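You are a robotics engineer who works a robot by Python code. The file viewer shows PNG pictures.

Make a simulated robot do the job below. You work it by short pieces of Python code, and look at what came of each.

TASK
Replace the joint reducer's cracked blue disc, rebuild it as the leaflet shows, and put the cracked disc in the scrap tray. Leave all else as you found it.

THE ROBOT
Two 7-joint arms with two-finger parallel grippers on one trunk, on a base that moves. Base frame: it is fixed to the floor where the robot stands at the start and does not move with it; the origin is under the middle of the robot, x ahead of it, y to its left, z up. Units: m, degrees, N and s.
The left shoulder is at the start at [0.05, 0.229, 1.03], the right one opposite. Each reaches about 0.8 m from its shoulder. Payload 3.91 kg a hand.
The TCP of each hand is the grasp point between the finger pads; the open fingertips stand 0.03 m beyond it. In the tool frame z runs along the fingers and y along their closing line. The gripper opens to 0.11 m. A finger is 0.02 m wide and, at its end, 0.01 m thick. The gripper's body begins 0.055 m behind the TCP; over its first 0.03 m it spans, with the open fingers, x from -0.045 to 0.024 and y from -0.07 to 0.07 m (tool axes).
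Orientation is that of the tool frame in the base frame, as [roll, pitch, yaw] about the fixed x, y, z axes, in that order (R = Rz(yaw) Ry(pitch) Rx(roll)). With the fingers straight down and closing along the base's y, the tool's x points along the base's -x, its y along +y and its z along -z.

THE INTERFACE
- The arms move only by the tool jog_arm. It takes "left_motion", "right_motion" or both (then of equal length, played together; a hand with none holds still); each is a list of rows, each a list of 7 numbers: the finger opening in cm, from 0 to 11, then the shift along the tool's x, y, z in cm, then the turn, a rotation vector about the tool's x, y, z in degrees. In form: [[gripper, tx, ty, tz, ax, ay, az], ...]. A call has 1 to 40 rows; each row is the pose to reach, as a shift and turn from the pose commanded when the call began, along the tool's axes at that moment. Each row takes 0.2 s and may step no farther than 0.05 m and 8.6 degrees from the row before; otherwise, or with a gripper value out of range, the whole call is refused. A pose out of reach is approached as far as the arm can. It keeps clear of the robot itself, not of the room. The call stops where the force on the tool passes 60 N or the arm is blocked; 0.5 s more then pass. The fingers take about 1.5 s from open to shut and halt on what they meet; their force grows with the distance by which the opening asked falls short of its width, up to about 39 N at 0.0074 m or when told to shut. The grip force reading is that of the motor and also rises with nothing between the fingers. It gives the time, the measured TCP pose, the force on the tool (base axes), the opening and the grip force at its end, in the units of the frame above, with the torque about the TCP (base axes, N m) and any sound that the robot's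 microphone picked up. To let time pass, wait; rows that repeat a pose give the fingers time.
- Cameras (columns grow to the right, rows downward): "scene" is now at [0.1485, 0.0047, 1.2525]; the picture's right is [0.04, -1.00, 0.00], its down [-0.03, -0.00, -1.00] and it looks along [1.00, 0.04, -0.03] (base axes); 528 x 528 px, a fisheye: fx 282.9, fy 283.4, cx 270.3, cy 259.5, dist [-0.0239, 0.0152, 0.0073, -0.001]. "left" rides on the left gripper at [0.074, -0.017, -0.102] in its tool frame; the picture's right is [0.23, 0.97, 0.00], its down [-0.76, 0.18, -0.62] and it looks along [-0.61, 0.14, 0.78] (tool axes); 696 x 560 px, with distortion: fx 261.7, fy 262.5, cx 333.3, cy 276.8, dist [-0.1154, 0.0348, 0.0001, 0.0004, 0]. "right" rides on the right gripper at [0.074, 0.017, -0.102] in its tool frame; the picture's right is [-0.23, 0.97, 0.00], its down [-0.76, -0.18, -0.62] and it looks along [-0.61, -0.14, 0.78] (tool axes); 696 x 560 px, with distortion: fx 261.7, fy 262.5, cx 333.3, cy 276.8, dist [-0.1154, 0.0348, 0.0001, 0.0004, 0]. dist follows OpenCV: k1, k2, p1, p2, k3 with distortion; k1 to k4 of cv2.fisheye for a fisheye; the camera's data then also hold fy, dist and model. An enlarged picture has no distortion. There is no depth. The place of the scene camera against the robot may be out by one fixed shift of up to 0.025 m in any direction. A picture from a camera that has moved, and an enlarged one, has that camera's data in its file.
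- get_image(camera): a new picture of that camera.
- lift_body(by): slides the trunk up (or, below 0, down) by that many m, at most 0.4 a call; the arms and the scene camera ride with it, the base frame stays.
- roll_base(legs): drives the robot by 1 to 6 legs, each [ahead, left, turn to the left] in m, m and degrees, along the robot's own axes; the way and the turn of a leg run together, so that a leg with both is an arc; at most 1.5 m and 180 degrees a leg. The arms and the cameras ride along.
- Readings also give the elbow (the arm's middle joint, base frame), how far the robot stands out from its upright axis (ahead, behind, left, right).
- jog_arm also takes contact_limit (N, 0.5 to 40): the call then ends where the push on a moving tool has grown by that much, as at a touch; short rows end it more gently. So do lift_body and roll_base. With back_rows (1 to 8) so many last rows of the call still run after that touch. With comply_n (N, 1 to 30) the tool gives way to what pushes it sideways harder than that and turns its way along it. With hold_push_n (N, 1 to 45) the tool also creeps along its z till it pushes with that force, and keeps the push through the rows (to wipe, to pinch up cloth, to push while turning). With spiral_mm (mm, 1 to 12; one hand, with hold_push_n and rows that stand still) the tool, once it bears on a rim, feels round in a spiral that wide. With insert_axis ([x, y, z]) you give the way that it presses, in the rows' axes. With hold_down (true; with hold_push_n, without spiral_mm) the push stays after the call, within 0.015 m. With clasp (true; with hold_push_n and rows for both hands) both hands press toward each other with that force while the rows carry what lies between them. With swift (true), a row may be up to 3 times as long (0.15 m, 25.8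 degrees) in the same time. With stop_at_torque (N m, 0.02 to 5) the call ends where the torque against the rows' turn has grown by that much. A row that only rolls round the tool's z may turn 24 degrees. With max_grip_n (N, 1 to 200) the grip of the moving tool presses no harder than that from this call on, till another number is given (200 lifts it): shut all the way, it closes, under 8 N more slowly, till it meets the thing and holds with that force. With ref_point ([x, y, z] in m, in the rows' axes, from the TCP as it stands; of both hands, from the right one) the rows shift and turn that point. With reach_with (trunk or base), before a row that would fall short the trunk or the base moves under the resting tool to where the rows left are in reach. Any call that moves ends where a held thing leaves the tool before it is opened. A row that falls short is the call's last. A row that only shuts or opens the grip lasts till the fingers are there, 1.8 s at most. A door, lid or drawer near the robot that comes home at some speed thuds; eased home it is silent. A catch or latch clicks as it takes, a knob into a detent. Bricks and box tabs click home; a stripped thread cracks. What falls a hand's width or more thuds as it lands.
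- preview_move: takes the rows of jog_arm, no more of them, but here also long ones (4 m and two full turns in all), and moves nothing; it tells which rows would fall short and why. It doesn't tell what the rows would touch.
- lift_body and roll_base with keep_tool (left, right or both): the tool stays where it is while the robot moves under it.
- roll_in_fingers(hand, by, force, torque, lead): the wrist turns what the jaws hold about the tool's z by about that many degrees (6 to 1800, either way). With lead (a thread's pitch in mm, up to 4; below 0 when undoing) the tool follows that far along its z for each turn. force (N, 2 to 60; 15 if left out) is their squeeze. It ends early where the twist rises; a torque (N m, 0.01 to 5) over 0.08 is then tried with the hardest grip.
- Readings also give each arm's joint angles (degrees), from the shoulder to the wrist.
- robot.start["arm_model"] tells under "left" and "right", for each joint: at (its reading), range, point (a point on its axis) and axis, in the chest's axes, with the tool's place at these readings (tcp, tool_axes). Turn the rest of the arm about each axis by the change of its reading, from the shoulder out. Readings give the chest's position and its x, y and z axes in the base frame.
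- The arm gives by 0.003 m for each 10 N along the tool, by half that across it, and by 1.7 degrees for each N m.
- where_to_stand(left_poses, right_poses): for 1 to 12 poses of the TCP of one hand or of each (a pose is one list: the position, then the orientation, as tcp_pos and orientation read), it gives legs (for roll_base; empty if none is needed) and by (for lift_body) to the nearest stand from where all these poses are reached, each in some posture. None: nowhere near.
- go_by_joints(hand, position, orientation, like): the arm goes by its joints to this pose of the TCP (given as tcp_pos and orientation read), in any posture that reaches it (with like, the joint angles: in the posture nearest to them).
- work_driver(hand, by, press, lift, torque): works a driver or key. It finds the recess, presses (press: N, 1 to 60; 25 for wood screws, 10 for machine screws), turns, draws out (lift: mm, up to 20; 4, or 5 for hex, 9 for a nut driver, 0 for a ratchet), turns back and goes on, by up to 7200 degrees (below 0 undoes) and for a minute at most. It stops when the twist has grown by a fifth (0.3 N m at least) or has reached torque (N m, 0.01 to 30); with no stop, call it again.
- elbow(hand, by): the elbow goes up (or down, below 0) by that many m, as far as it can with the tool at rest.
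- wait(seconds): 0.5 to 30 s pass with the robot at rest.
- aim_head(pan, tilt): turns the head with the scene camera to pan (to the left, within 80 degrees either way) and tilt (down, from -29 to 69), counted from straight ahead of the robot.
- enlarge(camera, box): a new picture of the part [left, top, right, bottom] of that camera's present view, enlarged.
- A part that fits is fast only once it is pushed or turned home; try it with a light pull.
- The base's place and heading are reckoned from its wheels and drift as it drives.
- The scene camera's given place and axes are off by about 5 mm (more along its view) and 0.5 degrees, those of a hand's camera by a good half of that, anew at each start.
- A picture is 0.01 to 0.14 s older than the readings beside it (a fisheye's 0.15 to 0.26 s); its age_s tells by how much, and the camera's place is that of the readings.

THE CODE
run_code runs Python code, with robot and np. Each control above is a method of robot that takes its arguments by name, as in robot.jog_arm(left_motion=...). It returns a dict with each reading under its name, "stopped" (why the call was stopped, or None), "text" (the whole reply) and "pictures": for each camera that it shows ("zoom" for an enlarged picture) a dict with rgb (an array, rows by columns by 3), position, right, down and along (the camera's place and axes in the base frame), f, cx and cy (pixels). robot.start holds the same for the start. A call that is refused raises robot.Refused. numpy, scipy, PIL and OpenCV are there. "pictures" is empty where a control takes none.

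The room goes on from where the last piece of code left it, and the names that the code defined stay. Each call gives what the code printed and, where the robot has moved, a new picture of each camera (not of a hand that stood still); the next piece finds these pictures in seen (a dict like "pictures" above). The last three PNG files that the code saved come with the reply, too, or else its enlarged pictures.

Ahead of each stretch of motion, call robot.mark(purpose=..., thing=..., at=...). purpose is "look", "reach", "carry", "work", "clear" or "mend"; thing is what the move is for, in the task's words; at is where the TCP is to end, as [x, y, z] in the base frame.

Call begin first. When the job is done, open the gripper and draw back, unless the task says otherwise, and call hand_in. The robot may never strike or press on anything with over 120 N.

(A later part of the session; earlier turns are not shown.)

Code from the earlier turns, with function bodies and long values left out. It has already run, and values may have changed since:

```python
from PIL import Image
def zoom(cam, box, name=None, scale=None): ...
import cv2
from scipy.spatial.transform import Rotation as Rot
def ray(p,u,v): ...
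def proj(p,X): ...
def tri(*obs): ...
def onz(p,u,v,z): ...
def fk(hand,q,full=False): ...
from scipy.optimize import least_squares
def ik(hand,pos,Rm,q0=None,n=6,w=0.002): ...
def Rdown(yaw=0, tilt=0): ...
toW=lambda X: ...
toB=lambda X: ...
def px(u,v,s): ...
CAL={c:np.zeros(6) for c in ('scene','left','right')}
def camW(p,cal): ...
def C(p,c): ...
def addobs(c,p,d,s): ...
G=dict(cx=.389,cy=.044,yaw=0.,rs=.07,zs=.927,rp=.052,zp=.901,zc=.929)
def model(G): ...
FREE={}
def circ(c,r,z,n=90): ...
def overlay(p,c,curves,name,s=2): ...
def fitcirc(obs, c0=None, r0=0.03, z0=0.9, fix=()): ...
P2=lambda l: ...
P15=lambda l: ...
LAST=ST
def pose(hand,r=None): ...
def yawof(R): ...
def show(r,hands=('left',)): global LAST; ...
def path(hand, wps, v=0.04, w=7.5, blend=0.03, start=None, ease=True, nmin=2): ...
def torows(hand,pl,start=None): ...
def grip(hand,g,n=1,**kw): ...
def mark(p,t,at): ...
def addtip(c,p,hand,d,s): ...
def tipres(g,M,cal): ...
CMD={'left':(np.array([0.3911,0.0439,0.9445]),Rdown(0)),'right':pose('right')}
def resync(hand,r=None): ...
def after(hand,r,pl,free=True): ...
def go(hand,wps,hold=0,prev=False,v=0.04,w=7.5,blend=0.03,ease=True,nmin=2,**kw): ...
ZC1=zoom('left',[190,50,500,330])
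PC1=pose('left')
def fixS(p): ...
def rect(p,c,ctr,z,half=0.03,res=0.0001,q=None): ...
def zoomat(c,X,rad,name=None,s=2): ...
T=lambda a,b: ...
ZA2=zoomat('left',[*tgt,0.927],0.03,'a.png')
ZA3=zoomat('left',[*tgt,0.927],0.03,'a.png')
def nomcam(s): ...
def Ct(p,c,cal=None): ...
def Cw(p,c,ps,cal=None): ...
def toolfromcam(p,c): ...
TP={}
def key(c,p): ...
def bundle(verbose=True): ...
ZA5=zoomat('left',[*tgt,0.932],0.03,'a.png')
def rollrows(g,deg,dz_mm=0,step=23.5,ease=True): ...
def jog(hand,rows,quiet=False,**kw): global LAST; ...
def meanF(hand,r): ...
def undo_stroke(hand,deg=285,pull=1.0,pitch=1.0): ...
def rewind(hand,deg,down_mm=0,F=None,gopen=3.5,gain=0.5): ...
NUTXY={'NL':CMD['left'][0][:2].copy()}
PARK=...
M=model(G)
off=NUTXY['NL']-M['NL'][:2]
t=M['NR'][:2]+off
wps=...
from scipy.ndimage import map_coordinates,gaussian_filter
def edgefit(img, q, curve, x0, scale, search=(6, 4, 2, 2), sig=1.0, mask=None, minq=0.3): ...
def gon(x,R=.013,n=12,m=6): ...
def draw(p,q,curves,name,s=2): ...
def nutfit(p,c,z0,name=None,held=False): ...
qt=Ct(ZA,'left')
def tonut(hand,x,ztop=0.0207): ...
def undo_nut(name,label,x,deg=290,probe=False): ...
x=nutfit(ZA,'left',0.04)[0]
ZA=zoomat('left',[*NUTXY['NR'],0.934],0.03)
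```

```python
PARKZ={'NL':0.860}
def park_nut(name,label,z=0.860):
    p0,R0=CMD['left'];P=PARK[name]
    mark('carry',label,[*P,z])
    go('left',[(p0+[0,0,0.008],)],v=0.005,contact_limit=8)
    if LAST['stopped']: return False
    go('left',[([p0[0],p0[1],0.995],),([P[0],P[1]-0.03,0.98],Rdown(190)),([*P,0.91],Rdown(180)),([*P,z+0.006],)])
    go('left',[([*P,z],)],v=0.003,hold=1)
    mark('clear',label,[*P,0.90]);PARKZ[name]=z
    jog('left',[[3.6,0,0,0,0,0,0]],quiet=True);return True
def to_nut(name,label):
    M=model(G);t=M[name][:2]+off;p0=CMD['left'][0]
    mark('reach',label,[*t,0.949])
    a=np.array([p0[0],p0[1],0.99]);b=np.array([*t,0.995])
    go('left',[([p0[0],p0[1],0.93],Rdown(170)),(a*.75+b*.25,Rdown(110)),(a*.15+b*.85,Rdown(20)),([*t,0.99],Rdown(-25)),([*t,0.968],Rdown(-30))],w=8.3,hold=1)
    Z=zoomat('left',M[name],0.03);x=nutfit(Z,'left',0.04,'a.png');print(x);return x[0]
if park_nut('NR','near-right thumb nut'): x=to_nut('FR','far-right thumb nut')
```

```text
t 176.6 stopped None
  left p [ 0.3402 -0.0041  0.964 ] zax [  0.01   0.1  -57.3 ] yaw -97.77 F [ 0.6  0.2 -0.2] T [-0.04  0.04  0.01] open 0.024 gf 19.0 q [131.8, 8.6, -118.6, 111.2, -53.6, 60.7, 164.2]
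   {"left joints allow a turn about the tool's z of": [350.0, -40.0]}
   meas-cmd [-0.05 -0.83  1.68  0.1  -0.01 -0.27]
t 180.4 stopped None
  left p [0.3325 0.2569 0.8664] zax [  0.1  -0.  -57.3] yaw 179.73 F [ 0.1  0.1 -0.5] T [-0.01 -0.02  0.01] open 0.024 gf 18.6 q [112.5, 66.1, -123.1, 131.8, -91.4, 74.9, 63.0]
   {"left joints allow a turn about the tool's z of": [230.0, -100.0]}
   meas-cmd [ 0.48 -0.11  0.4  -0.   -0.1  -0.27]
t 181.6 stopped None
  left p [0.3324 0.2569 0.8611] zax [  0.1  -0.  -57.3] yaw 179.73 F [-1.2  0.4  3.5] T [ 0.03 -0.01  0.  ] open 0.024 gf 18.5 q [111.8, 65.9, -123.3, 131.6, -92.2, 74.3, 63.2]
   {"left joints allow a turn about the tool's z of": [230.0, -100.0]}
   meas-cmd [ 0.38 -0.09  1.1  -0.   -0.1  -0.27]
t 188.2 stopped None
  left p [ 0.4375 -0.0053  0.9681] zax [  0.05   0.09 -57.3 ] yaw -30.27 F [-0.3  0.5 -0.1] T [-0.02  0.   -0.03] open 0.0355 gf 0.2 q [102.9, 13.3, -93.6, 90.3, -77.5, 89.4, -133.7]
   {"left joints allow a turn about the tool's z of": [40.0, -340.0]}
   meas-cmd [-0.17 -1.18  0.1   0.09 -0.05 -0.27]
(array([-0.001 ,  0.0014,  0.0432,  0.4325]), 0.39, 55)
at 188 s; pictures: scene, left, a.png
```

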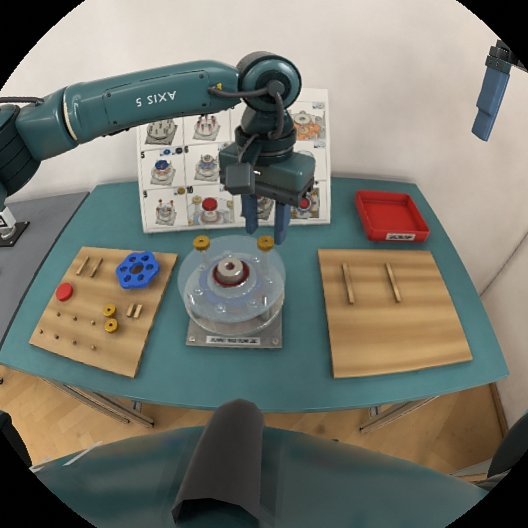

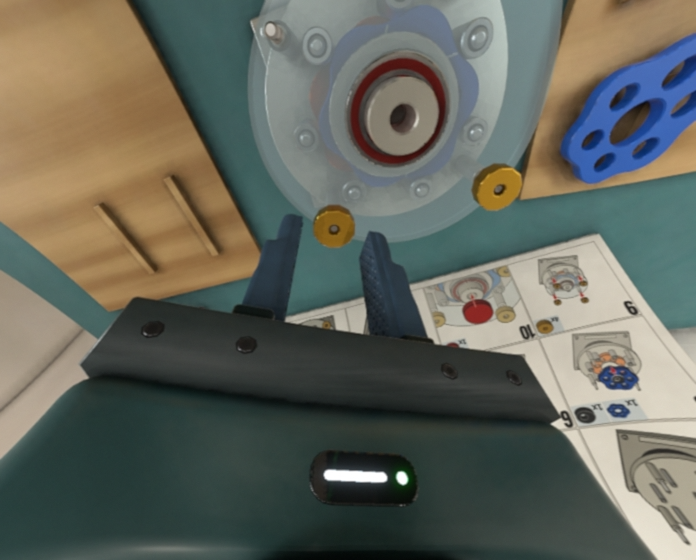

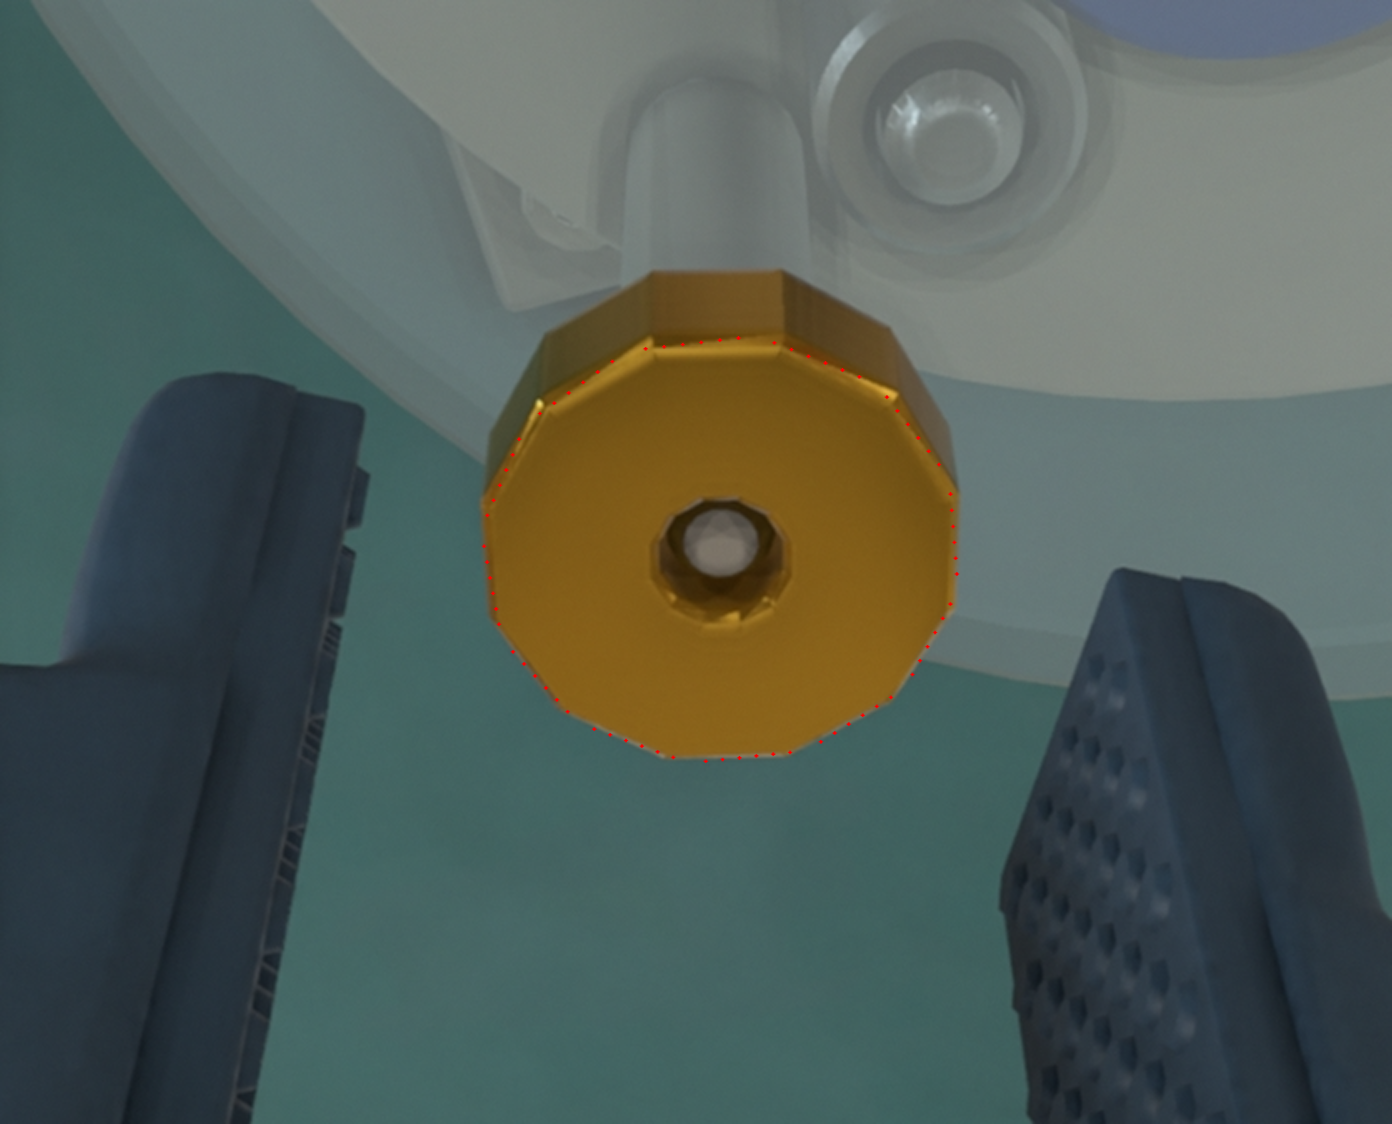

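```python
_nutfit=nutfit
def nutfit(p,c,z0,name=None,held=False):
    x=_nutfit(p,c,z0,None,held)[0];q=Ct(p,c)
    o=q['position'];c0=o+(x[:3]-o)*(z0-o[2])/(x[2]-o[2]);best=None
    msk=(lambda X:np.abs(X[:,1]-c0[1])<.0112) if held else None
    for ph in np.radians(np.arange(0,30,4)):
        r=edgefit(p['rgb'],q,gon,[*c0,ph],[.001,.001,.001,.05],search=(4,3,2,2),mask=msk)
        sc=r[1]/r[2]**2
        if best is None or sc<best[0]: best=(sc,r)
    if name: draw(p,q,[gon(best[1][0])],name)
    return best[1]
M=model(G)
Z=zoomat('left',M['FR'],0.03);res=nutfit(Z,'left',0.04,'a.png');print(res, onz(Ct(Z,'left'),*px(720,541,2),.041))
x=res[0]
if abs(x[2]-0.0395)<0.0015:
    F=undo_nut('FR','far-right thumb nut',x)
    ZA=zoomat('left',[*NUTXY['FR'],0.934],0.03);print(nutfit(ZA,'left',0.021,'b.png',held=True))
```

```text
(array([0.0002, 0.0011, 0.0414, 0.5382]), 0.32, 53) [0.0012 0.0008 0.041 ]
at 188 s; pictures: a.png
```

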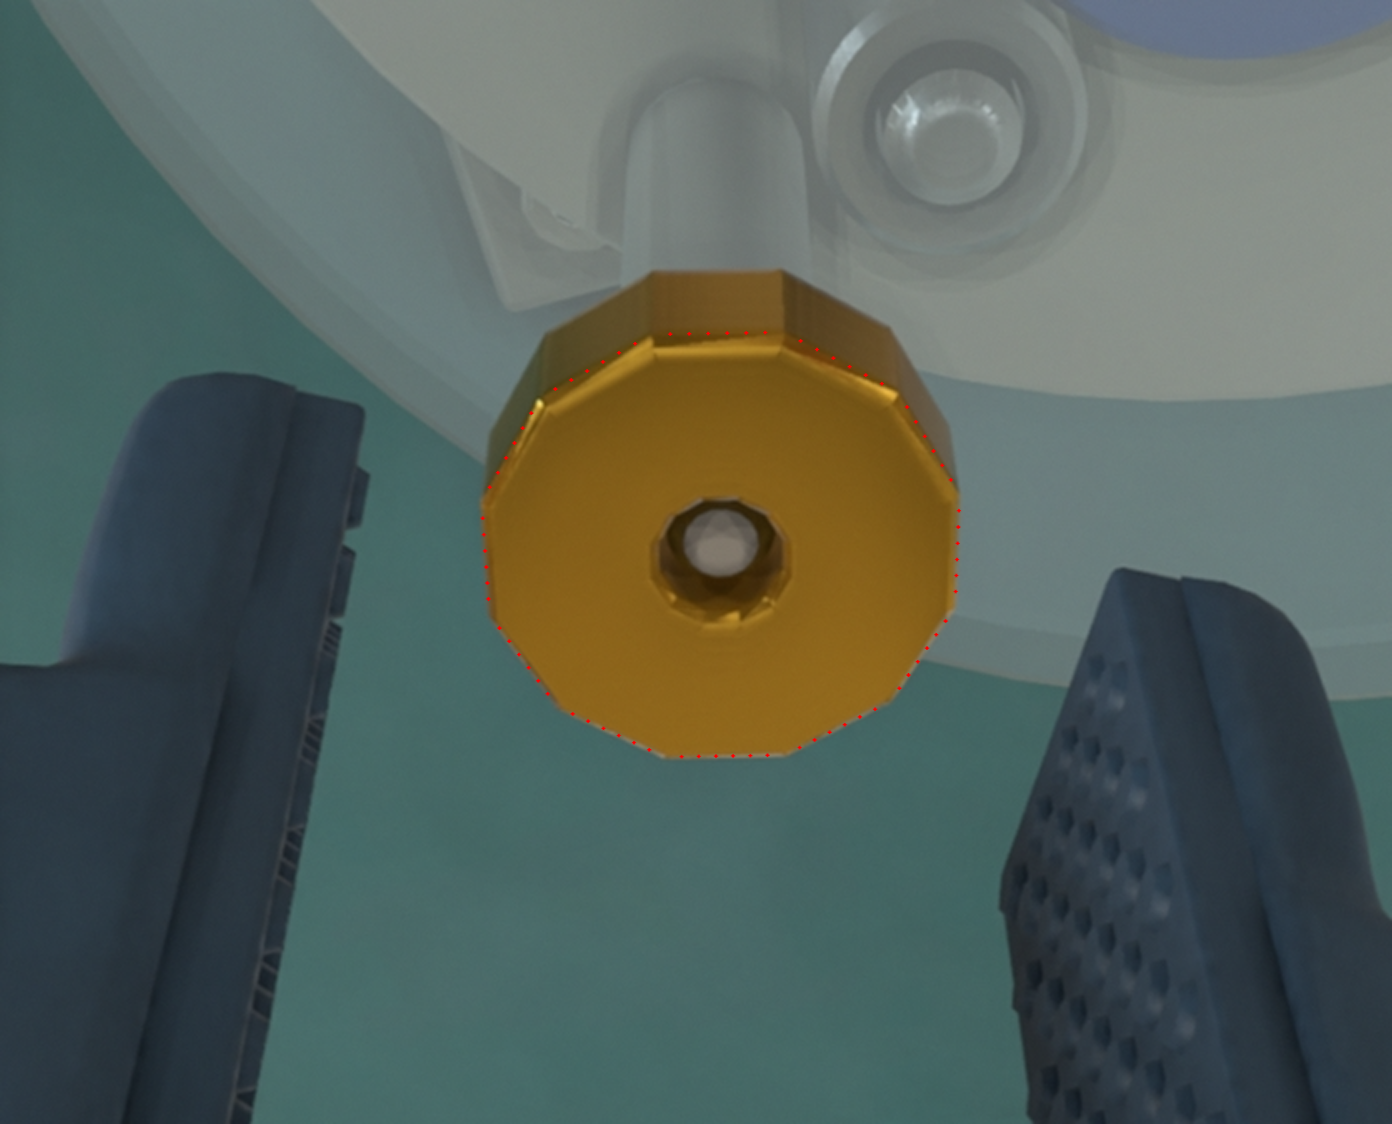

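```python
x=np.array([0.0005,0.0010,0.0409])
F=undo_nut('FR','far-right thumb nut',x)
ZA=zoomat('left',[*NUTXY['FR'],0.934],0.03);print(nutfit(ZA,'left',0.021,'b.png',held=True))
```

```text
t 189.4 stopped None
  left p [ 0.4371 -0.0048  0.9477] zax [  0.1    0.17 -57.3 ] yaw -30.07 F [-0.1  0.8  0.2] T [-0.03  0.01  0.  ] open 0.0355 gf 0.0 q [101.0, 13.8, -94.9, 91.4, -79.4, 87.6, -133.1]
   {"left joints allow a turn about the tool's z of": [40.0, -330.0]}
   meas-cmd [-0.62 -1.79 -0.1   0.17 -0.1  -0.07]
grip 0.0247 [0.4, -3.8, 0.9]
0 t 193.4 F [ 0.2 -3.1 -0.3] T -0.01 open 0.0247 q7 147.2 None None
1 t 200.8 F [-0.5 -3.7 -0.3] T -0.03 open 0.0247 q7 148.2 None None
2 t 208.3 F [-0.2 -0.7 -0.4] T -0.04 open 0.0249 q7 147.9 None None
3 t 216.1 F [0.2 1.1 0.6] T 0.0 open 0.025 q7 148.5 None None
4 t 224.3 F [ 0.1 -0.5 -0.4] T 0.02 open 0.0246 q7 148.6 None None
1450 [ 0.4377 -0.0035  0.9528]
(array([-0.0003,  0.    ,  0.0188, -0.2656]), 0.17, 43)
at 224 s; pictures: scene, left, b.png
```

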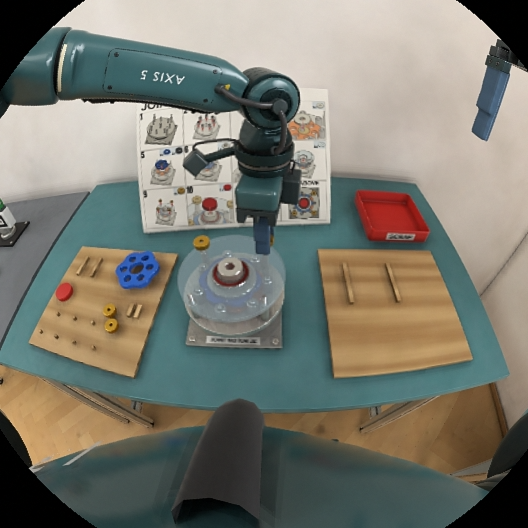

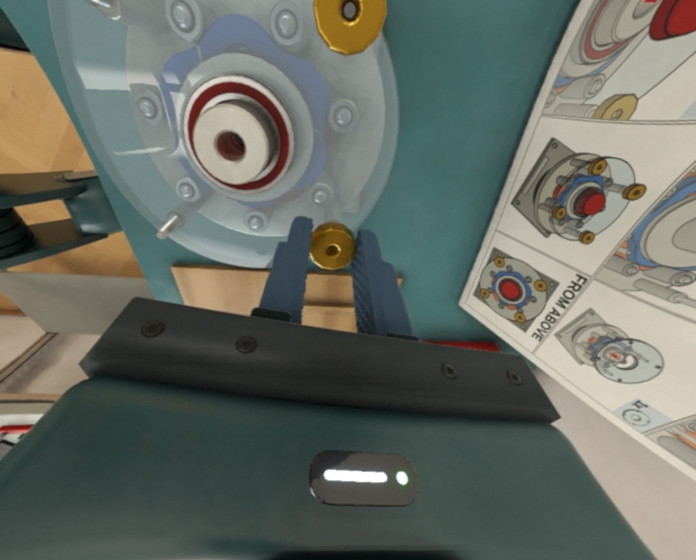

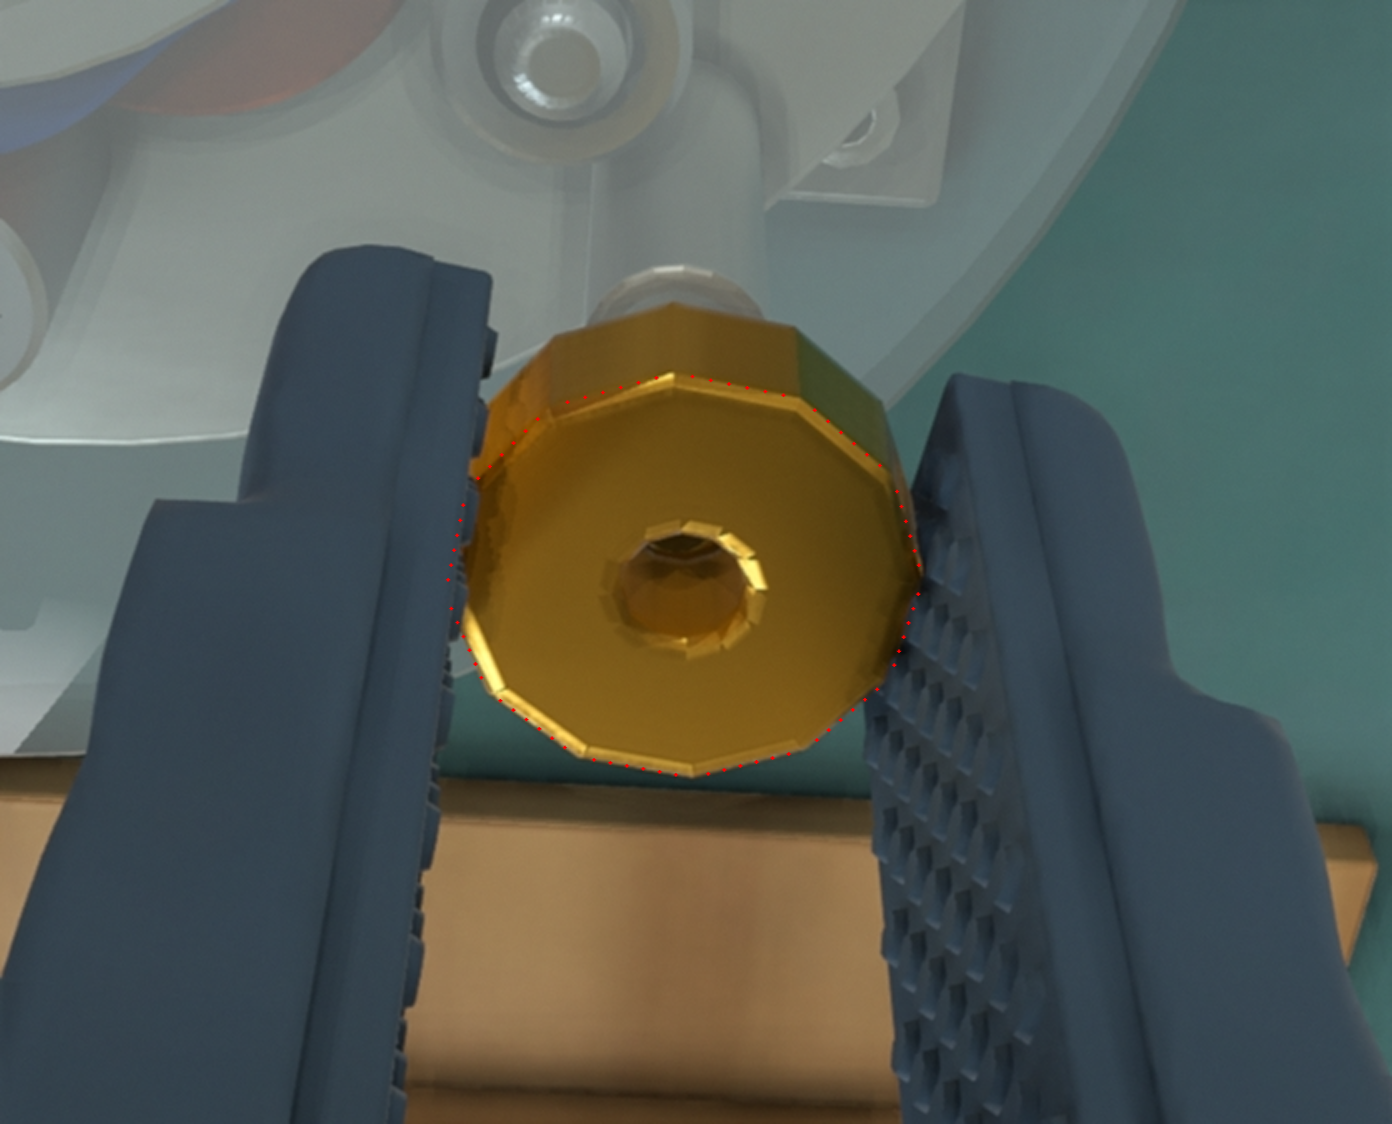

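```python
if park_nut('FR','far-right thumb nut',0.859): x=to_nut('FL','far-left thumb nut')
```

```text
t 225.4 stopped None
  left p [ 0.4385 -0.0039  0.96  ] zax [  0.1   -0.02 -57.3 ] yaw -99.97 F [-0.1  0.3  0.1] T [-0.01  0.    0.02] open 0.0246 gf 16.5 q [122.4, 7.6, -119.3, 90.8, -55.8, 69.0, 148.2]
   {"left joints allow a turn about the tool's z of": [330.0, -50.0]}
   meas-cmd [ 0.85 -0.4  -0.83 -0.02 -0.1   0.03]
t 229.1 stopped None
  left p [0.3029 0.2482 0.8643] zax [ -0.2  -0.  -57.3] yaw -179.97 F [-0.1  0.9  0.1] T [0.   0.02 0.  ] open 0.0246 gf 16.8 q [113.3, 67.8, -123.5, 138.1, -92.8, 75.8, 68.1]
   {"left joints allow a turn about the tool's z of": [240.0, -100.0]}
   meas-cmd [ 0.94  0.22 -0.7  -0.    0.2   0.03]
t 230.3 stopped None
  left p [0.3024 0.2477 0.8592] zax [ -0.2  -0.  -57.3] yaw -179.97 F [-0.8  0.5  2.7] T [ 0.02  0.04 -0.02] open 0.0246 gf 17.3 q [112.4, 67.5, -123.8, 137.8, -93.7, 75.2, 68.3]
   {"left joints allow a turn about the tool's z of": [240.0, -100.0]}
   meas-cmd [ 0.4  -0.27  0.2  -0.    0.2   0.03]
t 237.0 stopped None
  left p [0.439  0.0926 0.9679] zax [  0.05   0.09 -57.3 ] yaw -30.17 F [-0.4 -0.6  0.2] T [-0.01  0.   -0.01] open 0.0355 gf 0.0 q [103.8, 30.3, -94.8, 101.4, -78.0, 89.9, -139.7]
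   {"left joints allow a turn about the tool's z of": [30.0, -330.0]}
   meas-cmd [ 0.46 -0.87 -0.1   0.09 -0.05 -0.17]
(array([0.0001, 0.0003, 0.0394, 0.022 ]), 0.24, 60)
at 237 s; pictures: scene, left, a.png
```

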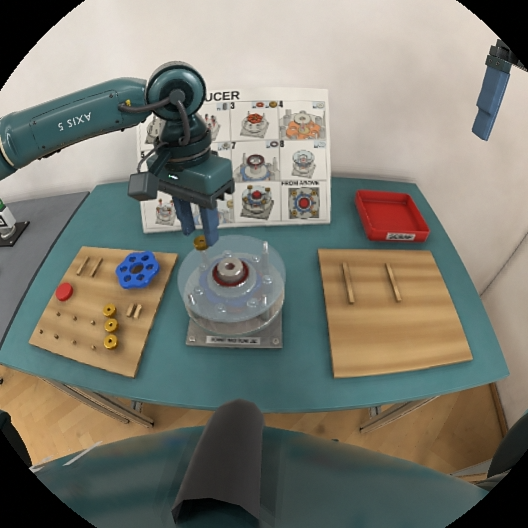

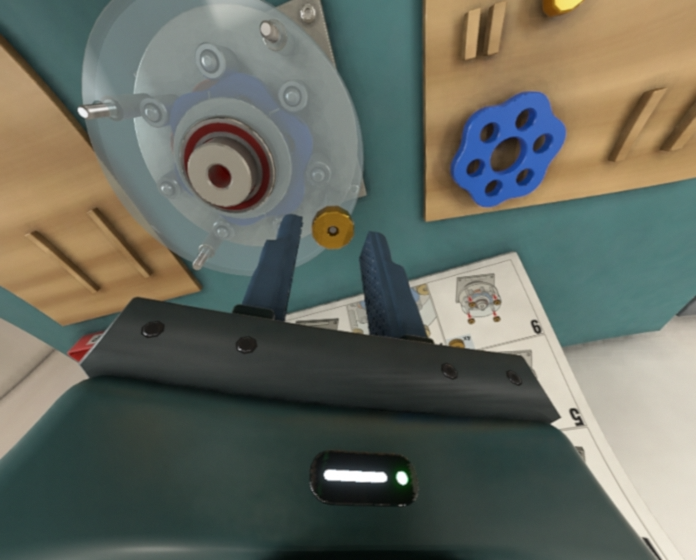

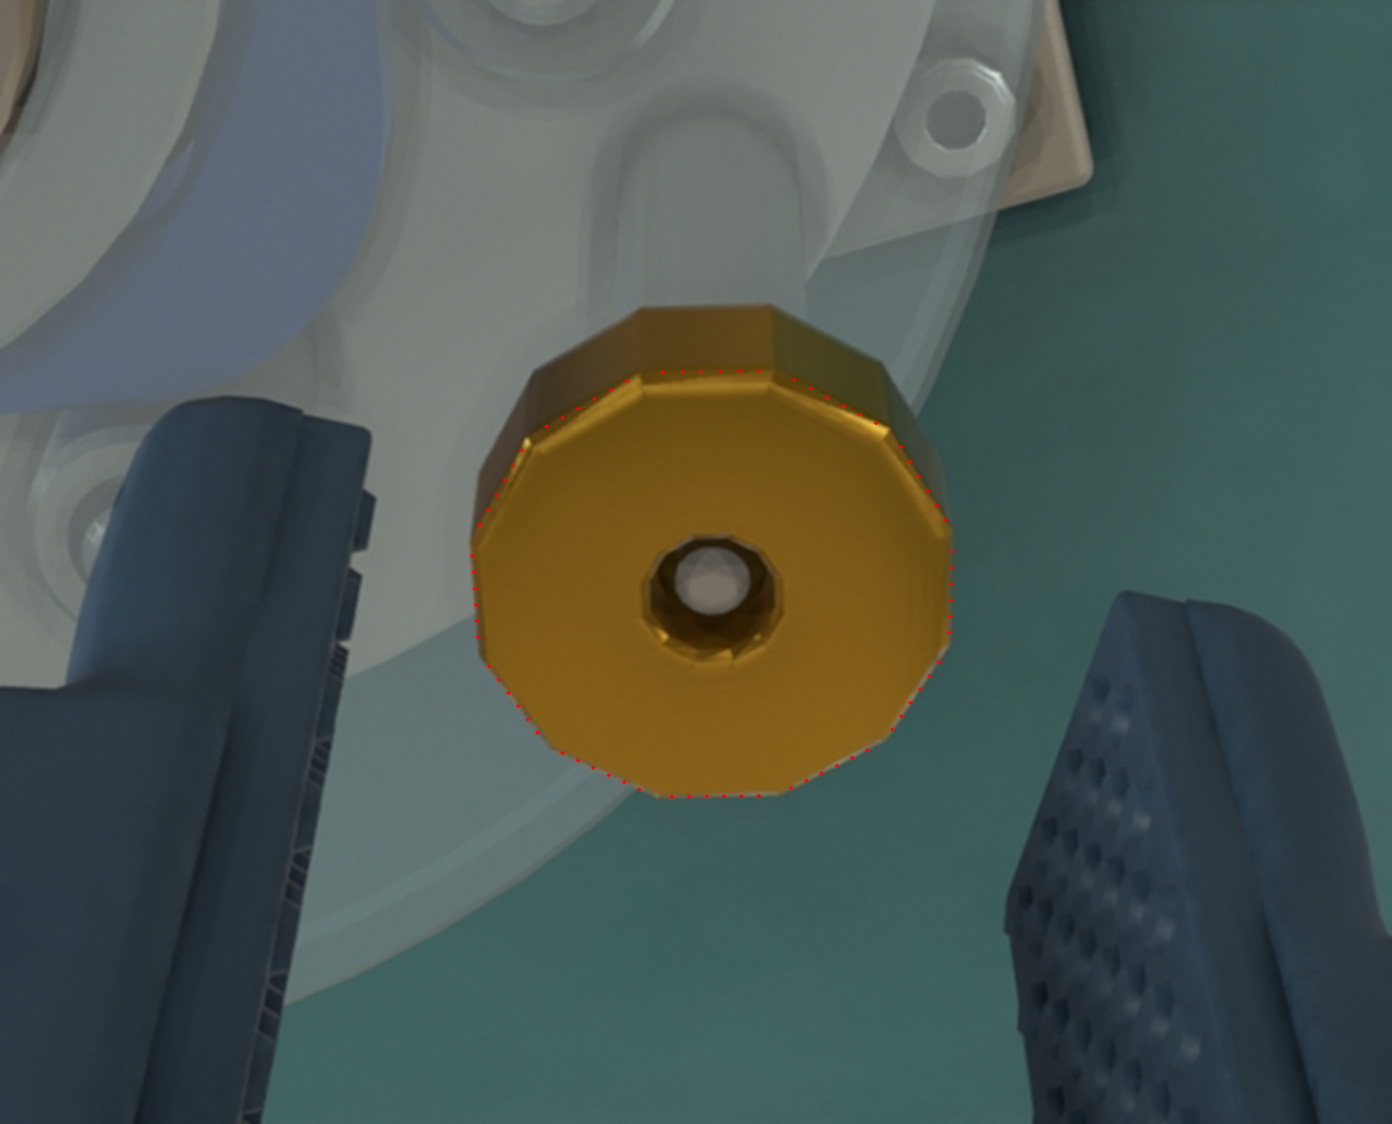

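```python
ZW1=zoom('left',[70,0,380,290],'a.png',2);PW1=(CMD['left'][0].copy(),CMD['left'][1].copy())
ZD2=zoom('left',[440,75,580,220],'b.png',2)
PARK['FL']=np.array([0.3215,0.365])
F=undo_nut('FL','far-left thumb nut',x)
ZA=zoomat('left',[*NUTXY['FL'],0.934],0.03);xx=nutfit(ZA,'left',0.021,None,held=True);print(xx)
if F[2]>-1.2: park_nut('FL','far-left thumb nut',0.8605)
```

```text
t 238.2 stopped None
  left p [0.4386 0.0927 0.9485] zax [ -0.04   0.14 -57.3 ] yaw -30.17 F [-0.4 -0.2  0.4] T [ 0.02 -0.01  0.  ] open 0.0355 gf 0.1 q [101.9, 30.5, -95.8, 102.1, -80.0, 88.2, -139.2]
   {"left joints allow a turn about the tool's z of": [30.0, -330.0]}
   meas-cmd [ 0.03 -1.12 -0.76  0.14  0.04 -0.17]
grip 0.0247 [1.0, -0.3, 0.3]
0 t 242.3 F [0.1 0.4 0.5] T -0.02 open 0.0247 q7 145.0 None None
1 t 249.6 F [-1.  -0.2 -0.2] T -0.01 open 0.0245 q7 145.1 None None
2 t 257.4 F [1.2 0.5 1.2] T 0.01 open 0.0246 q7 145.2 None None
3 t 265.3 F [ 0.6 -3.3 -0.2] T -0.04 open 0.0251 q7 145.0 None None
4 t 273.4 F [ 0.2  0.2 -0.4] T 0.0 open 0.0245 q7 145.1 None None
1450 [0.4386 0.0935 0.9543]
(array([-0.0008,  0.0011,  0.0232,  0.2151]), 0.24, 30)
t 274.5 stopped None
  left p [0.4381 0.0927 0.9623] zax [ -0.12  -0.08 -57.3 ] yaw -100.17 F [0.6 0.2 0.1] T [-0.01  0.01 -0.04] open 0.0245 gf 17.5 q [121.5, 25.5, -118.3, 101.6, -63.7, 72.7, 144.7]
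   {"left joints allow a turn about the tool's z of": [320.0, -40.0]}
   meas-cmd [-0.52 -0.85  0.01 -0.08  0.12 -0.17]
t 277.9 stopped None
  left p [0.3214 0.3635 0.8654] zax [ -0.1   0.2 -57.3] yaw 179.83 F [ 0.1  0.3 -0.4] T [ 0.03  0.03 -0.03] open 0.0245 gf 17.4 q [117.2, 87.9, -124.9, 127.7, -94.0, 83.4, 39.6]
   {"left joints allow a turn about the tool's z of": [210.0, -130.0]}
   meas-cmd [-0.08 -1.45 -1.1   0.2   0.1  -0.17]
t 279.2 stopped None
  left p [0.3216 0.3644 0.8618] zax [ -0.1   0.2 -57.3] yaw 179.83 F [ 0.3 -0.2  3.9] T [-0.02  0.    0.  ] open 0.0245 gf 17.6 q [116.5, 87.6, -125.2, 127.4, -94.6, 82.5, 39.6]
   {"left joints allow a turn about the tool's z of": [210.0, -130.0]}
   meas-cmd [ 0.14 -0.58  1.3   0.2   0.1  -0.17]
at 280 s; pictures: scene, left, a.png, b.png
```

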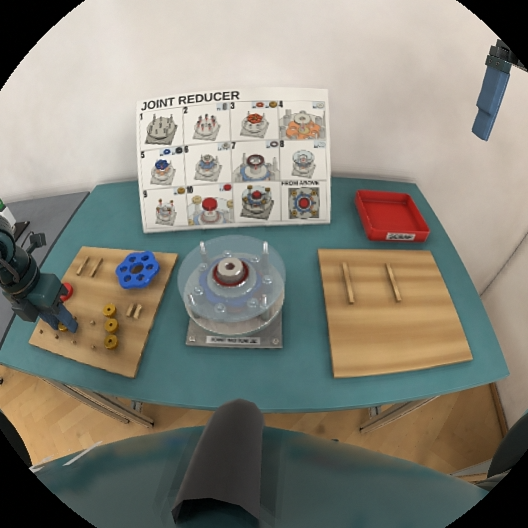

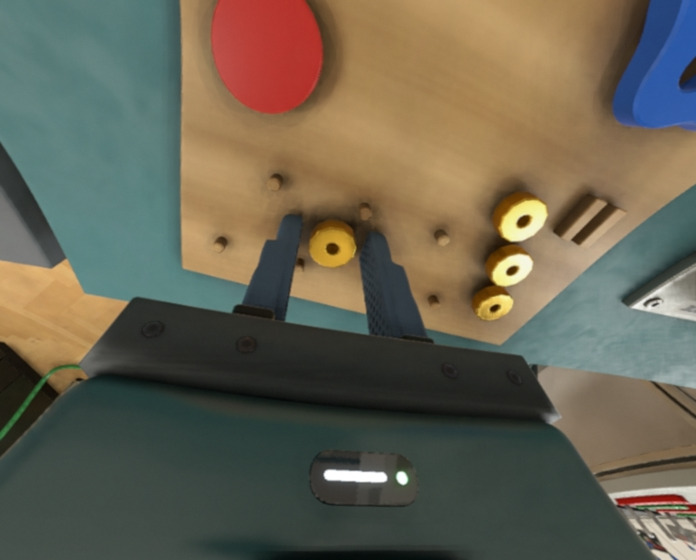

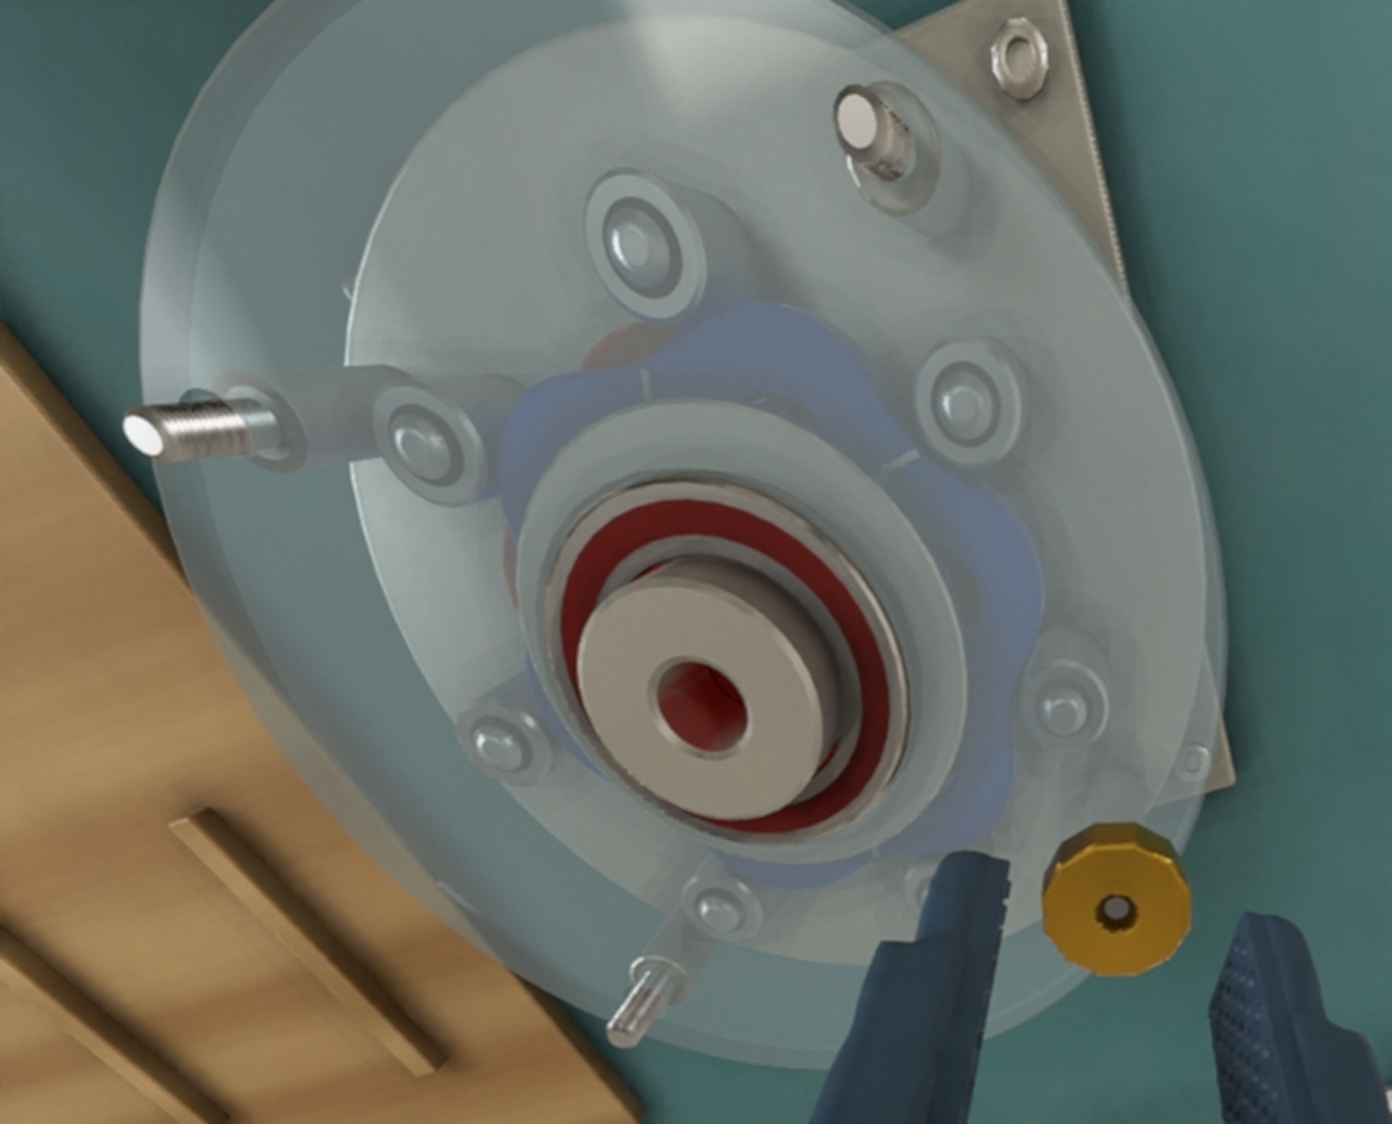

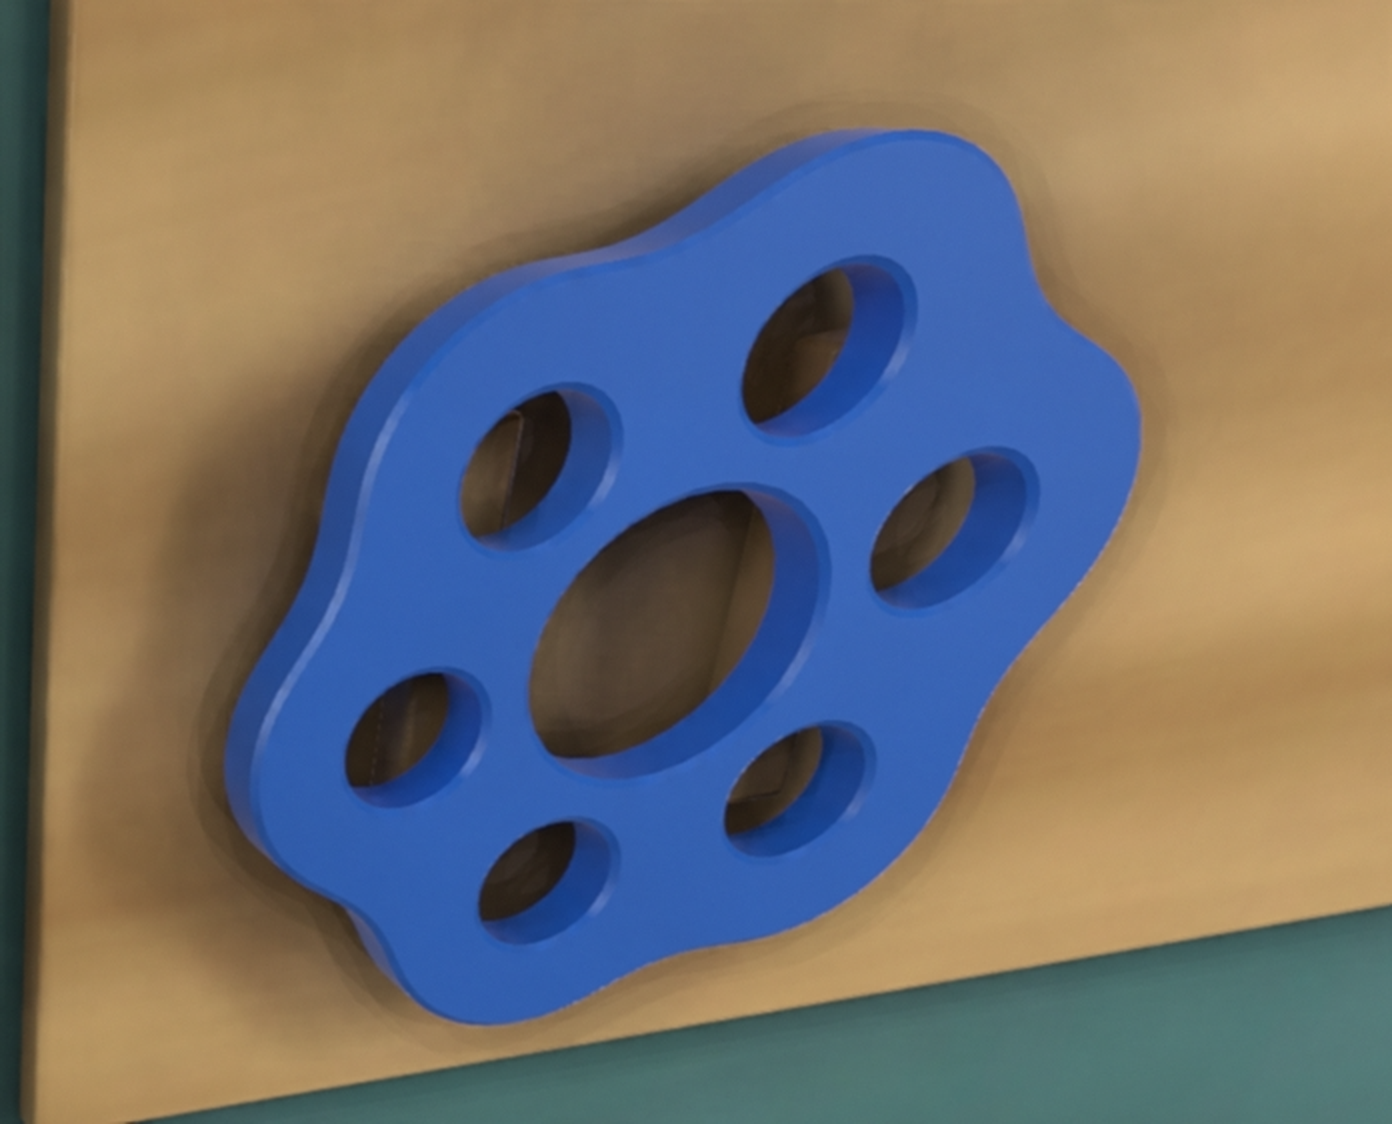

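```python
addobs('left',ZW1,dict(NL=(856,121),NR=(143,434),FR=(620,1037),FL=(1117,908),p5=(634,243),p4=(962,405),p3=(1060,713),p1=(712,912),p0=(490,747),p6=(412,441),bNL=(1019,58)),2)
TP[key('left',ZW1)]=[(np.array([0.439,0.0926,0.9679]),Rdown(-30.17))]
ZS8=fixS(zoom('scene',[172,228,292,348],'a.png',2))
bundle()
```

```text
{'cx': (0.389, 0.0004), 'cy': (0.0443, 0.0003), 'yaw': (-0.0092, 0.0018), 'rs': (0.069, 0.0002), 'zs': (0.927, 0.0011), 'rp': (0.052, 0.0001), 'zp': (0.9017, 0.0011), 'zc': (0.9286, 0.0012), 'fx': (0.0101, 0.0001), 'fz': (0.0297, 0.0009), 'fd': (0.0009, 0.0001)}
{'scene': (array([ 0.01  , -0.0047,  0.0034]), array([0.42, 0.38, 0.07])), 'left': (array([-0.0003, -0.0018,  0.002 ]), array([-0.12,  0.22,  0.03])), 'right': (array([ 0.0001, -0.0003, -0.0022]), array([-0.18,  0.05, -0.07]))}
[('scene', 2.1, 'p1'), ('right', 2.5, 'p1'), ('left', 1.4, 'p6'), ('scene', 2.8, 'lbNR'), ('left', 1.4, 'g1'), ('scene', 1.0, 'rbNL'), ('right', 2.7, 'p0'), ('left', 0.4, 'd1'), ('scene', 0.7, 'd4'), ('left', 1.9, 'p2'), ('left', 1.1, 'g1'), ('scene', 3.1, 'FR'), ('left', 0.7, 'g5'), ('scene', 0.9, 'g5'), ('left', 0.9, 'p5'), ('scene', 1.4, 'p2'), ('left', 1.7, 'p5'), ('left', 4.1, 'p5'), ('left', 2.3, 'p6'), ('left', 2.4, 'p6')]
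right [ 0.3691 -0.2837  1.1799] [-0.1  0.   0.1] [-0.01 -0.05  0.02]
left [0.4927 0.03   1.1826] [-0.4  0.5 -0.8] [-0.02 -0.03 -0.04]
left [0.3885 0.0471 0.9958] [ 0.7  0.4 -0. ] [ 0.03 -0.07  0.08]
left [0.4006 0.4083 0.8579] [0.7 0.6 0.3] [-0.07 -0.07  0.07]
left [0.3411 0.0921 0.968 ] [-0.3 -1.1  0.3] [-0.01  0.05 -0.06]
left [0.3406 0.0935 0.9491] [-1.  -0.3  0.1] [ 0.05  0.08 -0.11]
left [0.3402 0.0935 0.9489] [ 0.2 -0.1 -0.4] [-0.03 -0.02 -0.06]
left [0.4387 0.0926 0.9675] [-0.2  0.1 -0.1] [ 0.05 -0.06  0.14]
[array([ 0. , -0.9, -0.2]), array([0.7, 0.3, 1.1])]
at 280 s; pictures: a.png
```

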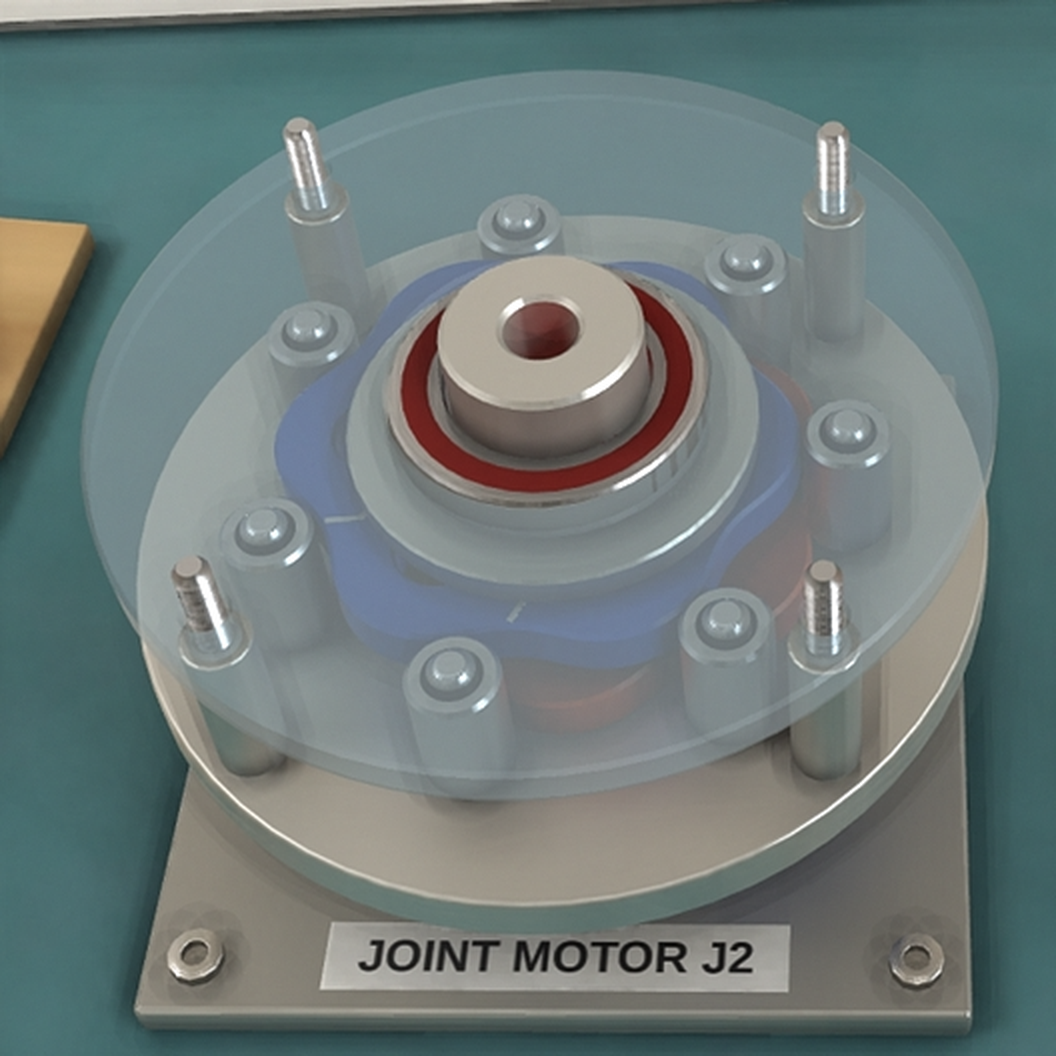

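```python
def loc(p,c,d,s=2,ps=None,sp=.001,sr=.002,ret=False):
    M=model(G);M.update(FREE);ks=list(d);uv=np.array([px(*d[k],s) for k in ks]);X=np.array([M[k] for k in ks])
    def cam(x):
        if c=='scene': return camW(fixS(p),CAL[c]+x)
        t,Rm=ps or toolfromcam(p,c);return Cw(p,c,(t+x[:3],Rot.from_rotvec(x[3:]).as_matrix()@Rm))
    r=least_squares(lambda x:np.r_[(proj(cam(x),X)-uv).ravel(),x[:3]/sp,x[3:]/sr],np.zeros(6),x_scale=.001,loss='soft_l1',f_scale=1.5)
    print('loc',(r.x[:3]*1000).round(2),np.degrees(r.x[3:]).round(2),'maxres',np.abs(r.fun[:-6]).max().round(1))
    if ret:
        t,Rm=ps or toolfromcam(p,c);return cam(r.x),(t+r.x[:3],Rot.from_rotvec(r.x[3:]).as_matrix()@Rm)
    return cam(r.x)
q8=loc(ZS8,'scene',dict(FL=(298,125),FR=(833,128),NL=(189,567),NR=(823,570),p0=(846,425),p1=(746,255),p2=(517,216),p3=(307,322),p4=(263,521),p5=(450,664),p6=(725,615),bNL=(195,953),bNR=(915,958)))
qw=loc(ZW1,'left',dict(NL=(856,121),NR=(143,434),FR=(620,1037),FL=(1117,908),p5=(634,243),p4=(962,405),p3=(1060,713),p1=(712,912),p0=(490,747),p6=(412,441),bNL=(1019,58)),ps=PW1)
M=model(G)
print('standoff tops',[tri((q8,*px(*a,2)),(qw,*px(*b,2))) for a,b in [((215,645),(895,148)),((824,648),(262,428)),((834,208),(658,980))]])
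print('cover top',fitcirc([(q8,P2([(580,70),(80,440),(998,395),(560,779)])),(qw,P2([(139,330),(200,95),(830,1070),(300,770)]))]))
print('cover bot',fitcirc([(q8,P2([(560,800),(580,93)])),(qw,P2([(189,330),(250,110)]))],fix='xy'))
print('bearing',fitcirc([(q8,P2([(386,392),(710,380),(545,503)])),(qw,P2([(545,600),(690,480),(905,690),(760,840)]))]))
print('hub top',fitcirc([(q8,P2([(545,255),(439,335),(645,330),(540,412)])),(qw,P2([(577,665),(670,572),(827,720),(735,820)]))]))
print('flange',fitcirc([(q8,P2([(347,440),(758,420),(545,584)])),(qw,P2([(517,560),(700,399),(967,670),(790,865)]))]))
print('roller p5',fitcirc([(q8,P2([(404,680),(502,680),(452,637),(452,720)])),(qw,P2([(584,220),(627,169),(707,265),(662,320)]))],c0=M['p5'][:2],r0=.007))
print('base top',fitcirc([(q8,P2([(570,904),(987,540),(570,216),(137,580)])),(qw,P2([(346,360),(700,15),(1205,600),(830,965)]))]))
print('disc pts',tri((q8,*px(326,521,2)),(qw,*px(915,455,2))),tri((q8,*px(509,621,2)),(qw,*px(645,370,2))))
```

```text
loc [-0.05  0.32  0.03] [-0.04  0.03 -0.04] maxres 1.4
loc [ 0.13 -0.71 -0.55] [ 0.06 -0.08  0.03] maxres 2.5
standoff tops [(array([0.3404, 0.0939, 0.905 ]), [0.0, 0.0]), (array([ 0.3401, -0.0045,  0.9054]), [0.0007, 0.0007]), (array([ 0.4376, -0.0051,  0.9062]), [0.0003, 0.0003])]
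cover top (array([0.3896, 0.0446, 0.0786, 0.9131]), np.float64(0.00041))
cover bot (array([0.389 , 0.0443, 0.0778, 0.9071]), np.float64(0.00115))
bearing (array([0.3893, 0.044 , 0.0274, 0.9136]), np.float64(0.00064))
hub top (array([0.3894, 0.0439, 0.0176, 0.9256]), np.float64(0.00045))
flange (array([0.3895, 0.0439, 0.0361, 0.9035]), np.float64(0.00017))
roller p5 (array([0.3385, 0.0564, 0.0079, 0.8982]), np.float64(0.00033))
base top (array([0.3896, 0.0444, 0.0781, 0.8727]), np.float64(0.00041))
disc pts (array([0.3705, 0.0818, 0.8979]), [0.0002, 0.0002]) (array([0.3498, 0.0484, 0.8979]), [0.0, 0.0])
at 280 s; pictures: none, as the robot has not moved
```

```python
M=model(G)
draw(ZC1,Cw(ZC1,'left',PC1),[np.array([M[k] for k in M if k!='cap'])],'a.png')
Z=zoomat('left',[*PARK['FL'],0.836],0.03,'b.png');print(nutfit(Z,'left',0.021));ZNB=Z
print(PC1[0],toolfromcam(ZC1,'left')[0])
```

```text
(array([-0.0024,  0.0002,  0.0242,  0.2108]), 0.29, 52)
[0.3922 0.0448 0.9465] [0.3911 0.0446 0.9469]
at 280 s; pictures: a.png, b.png
```

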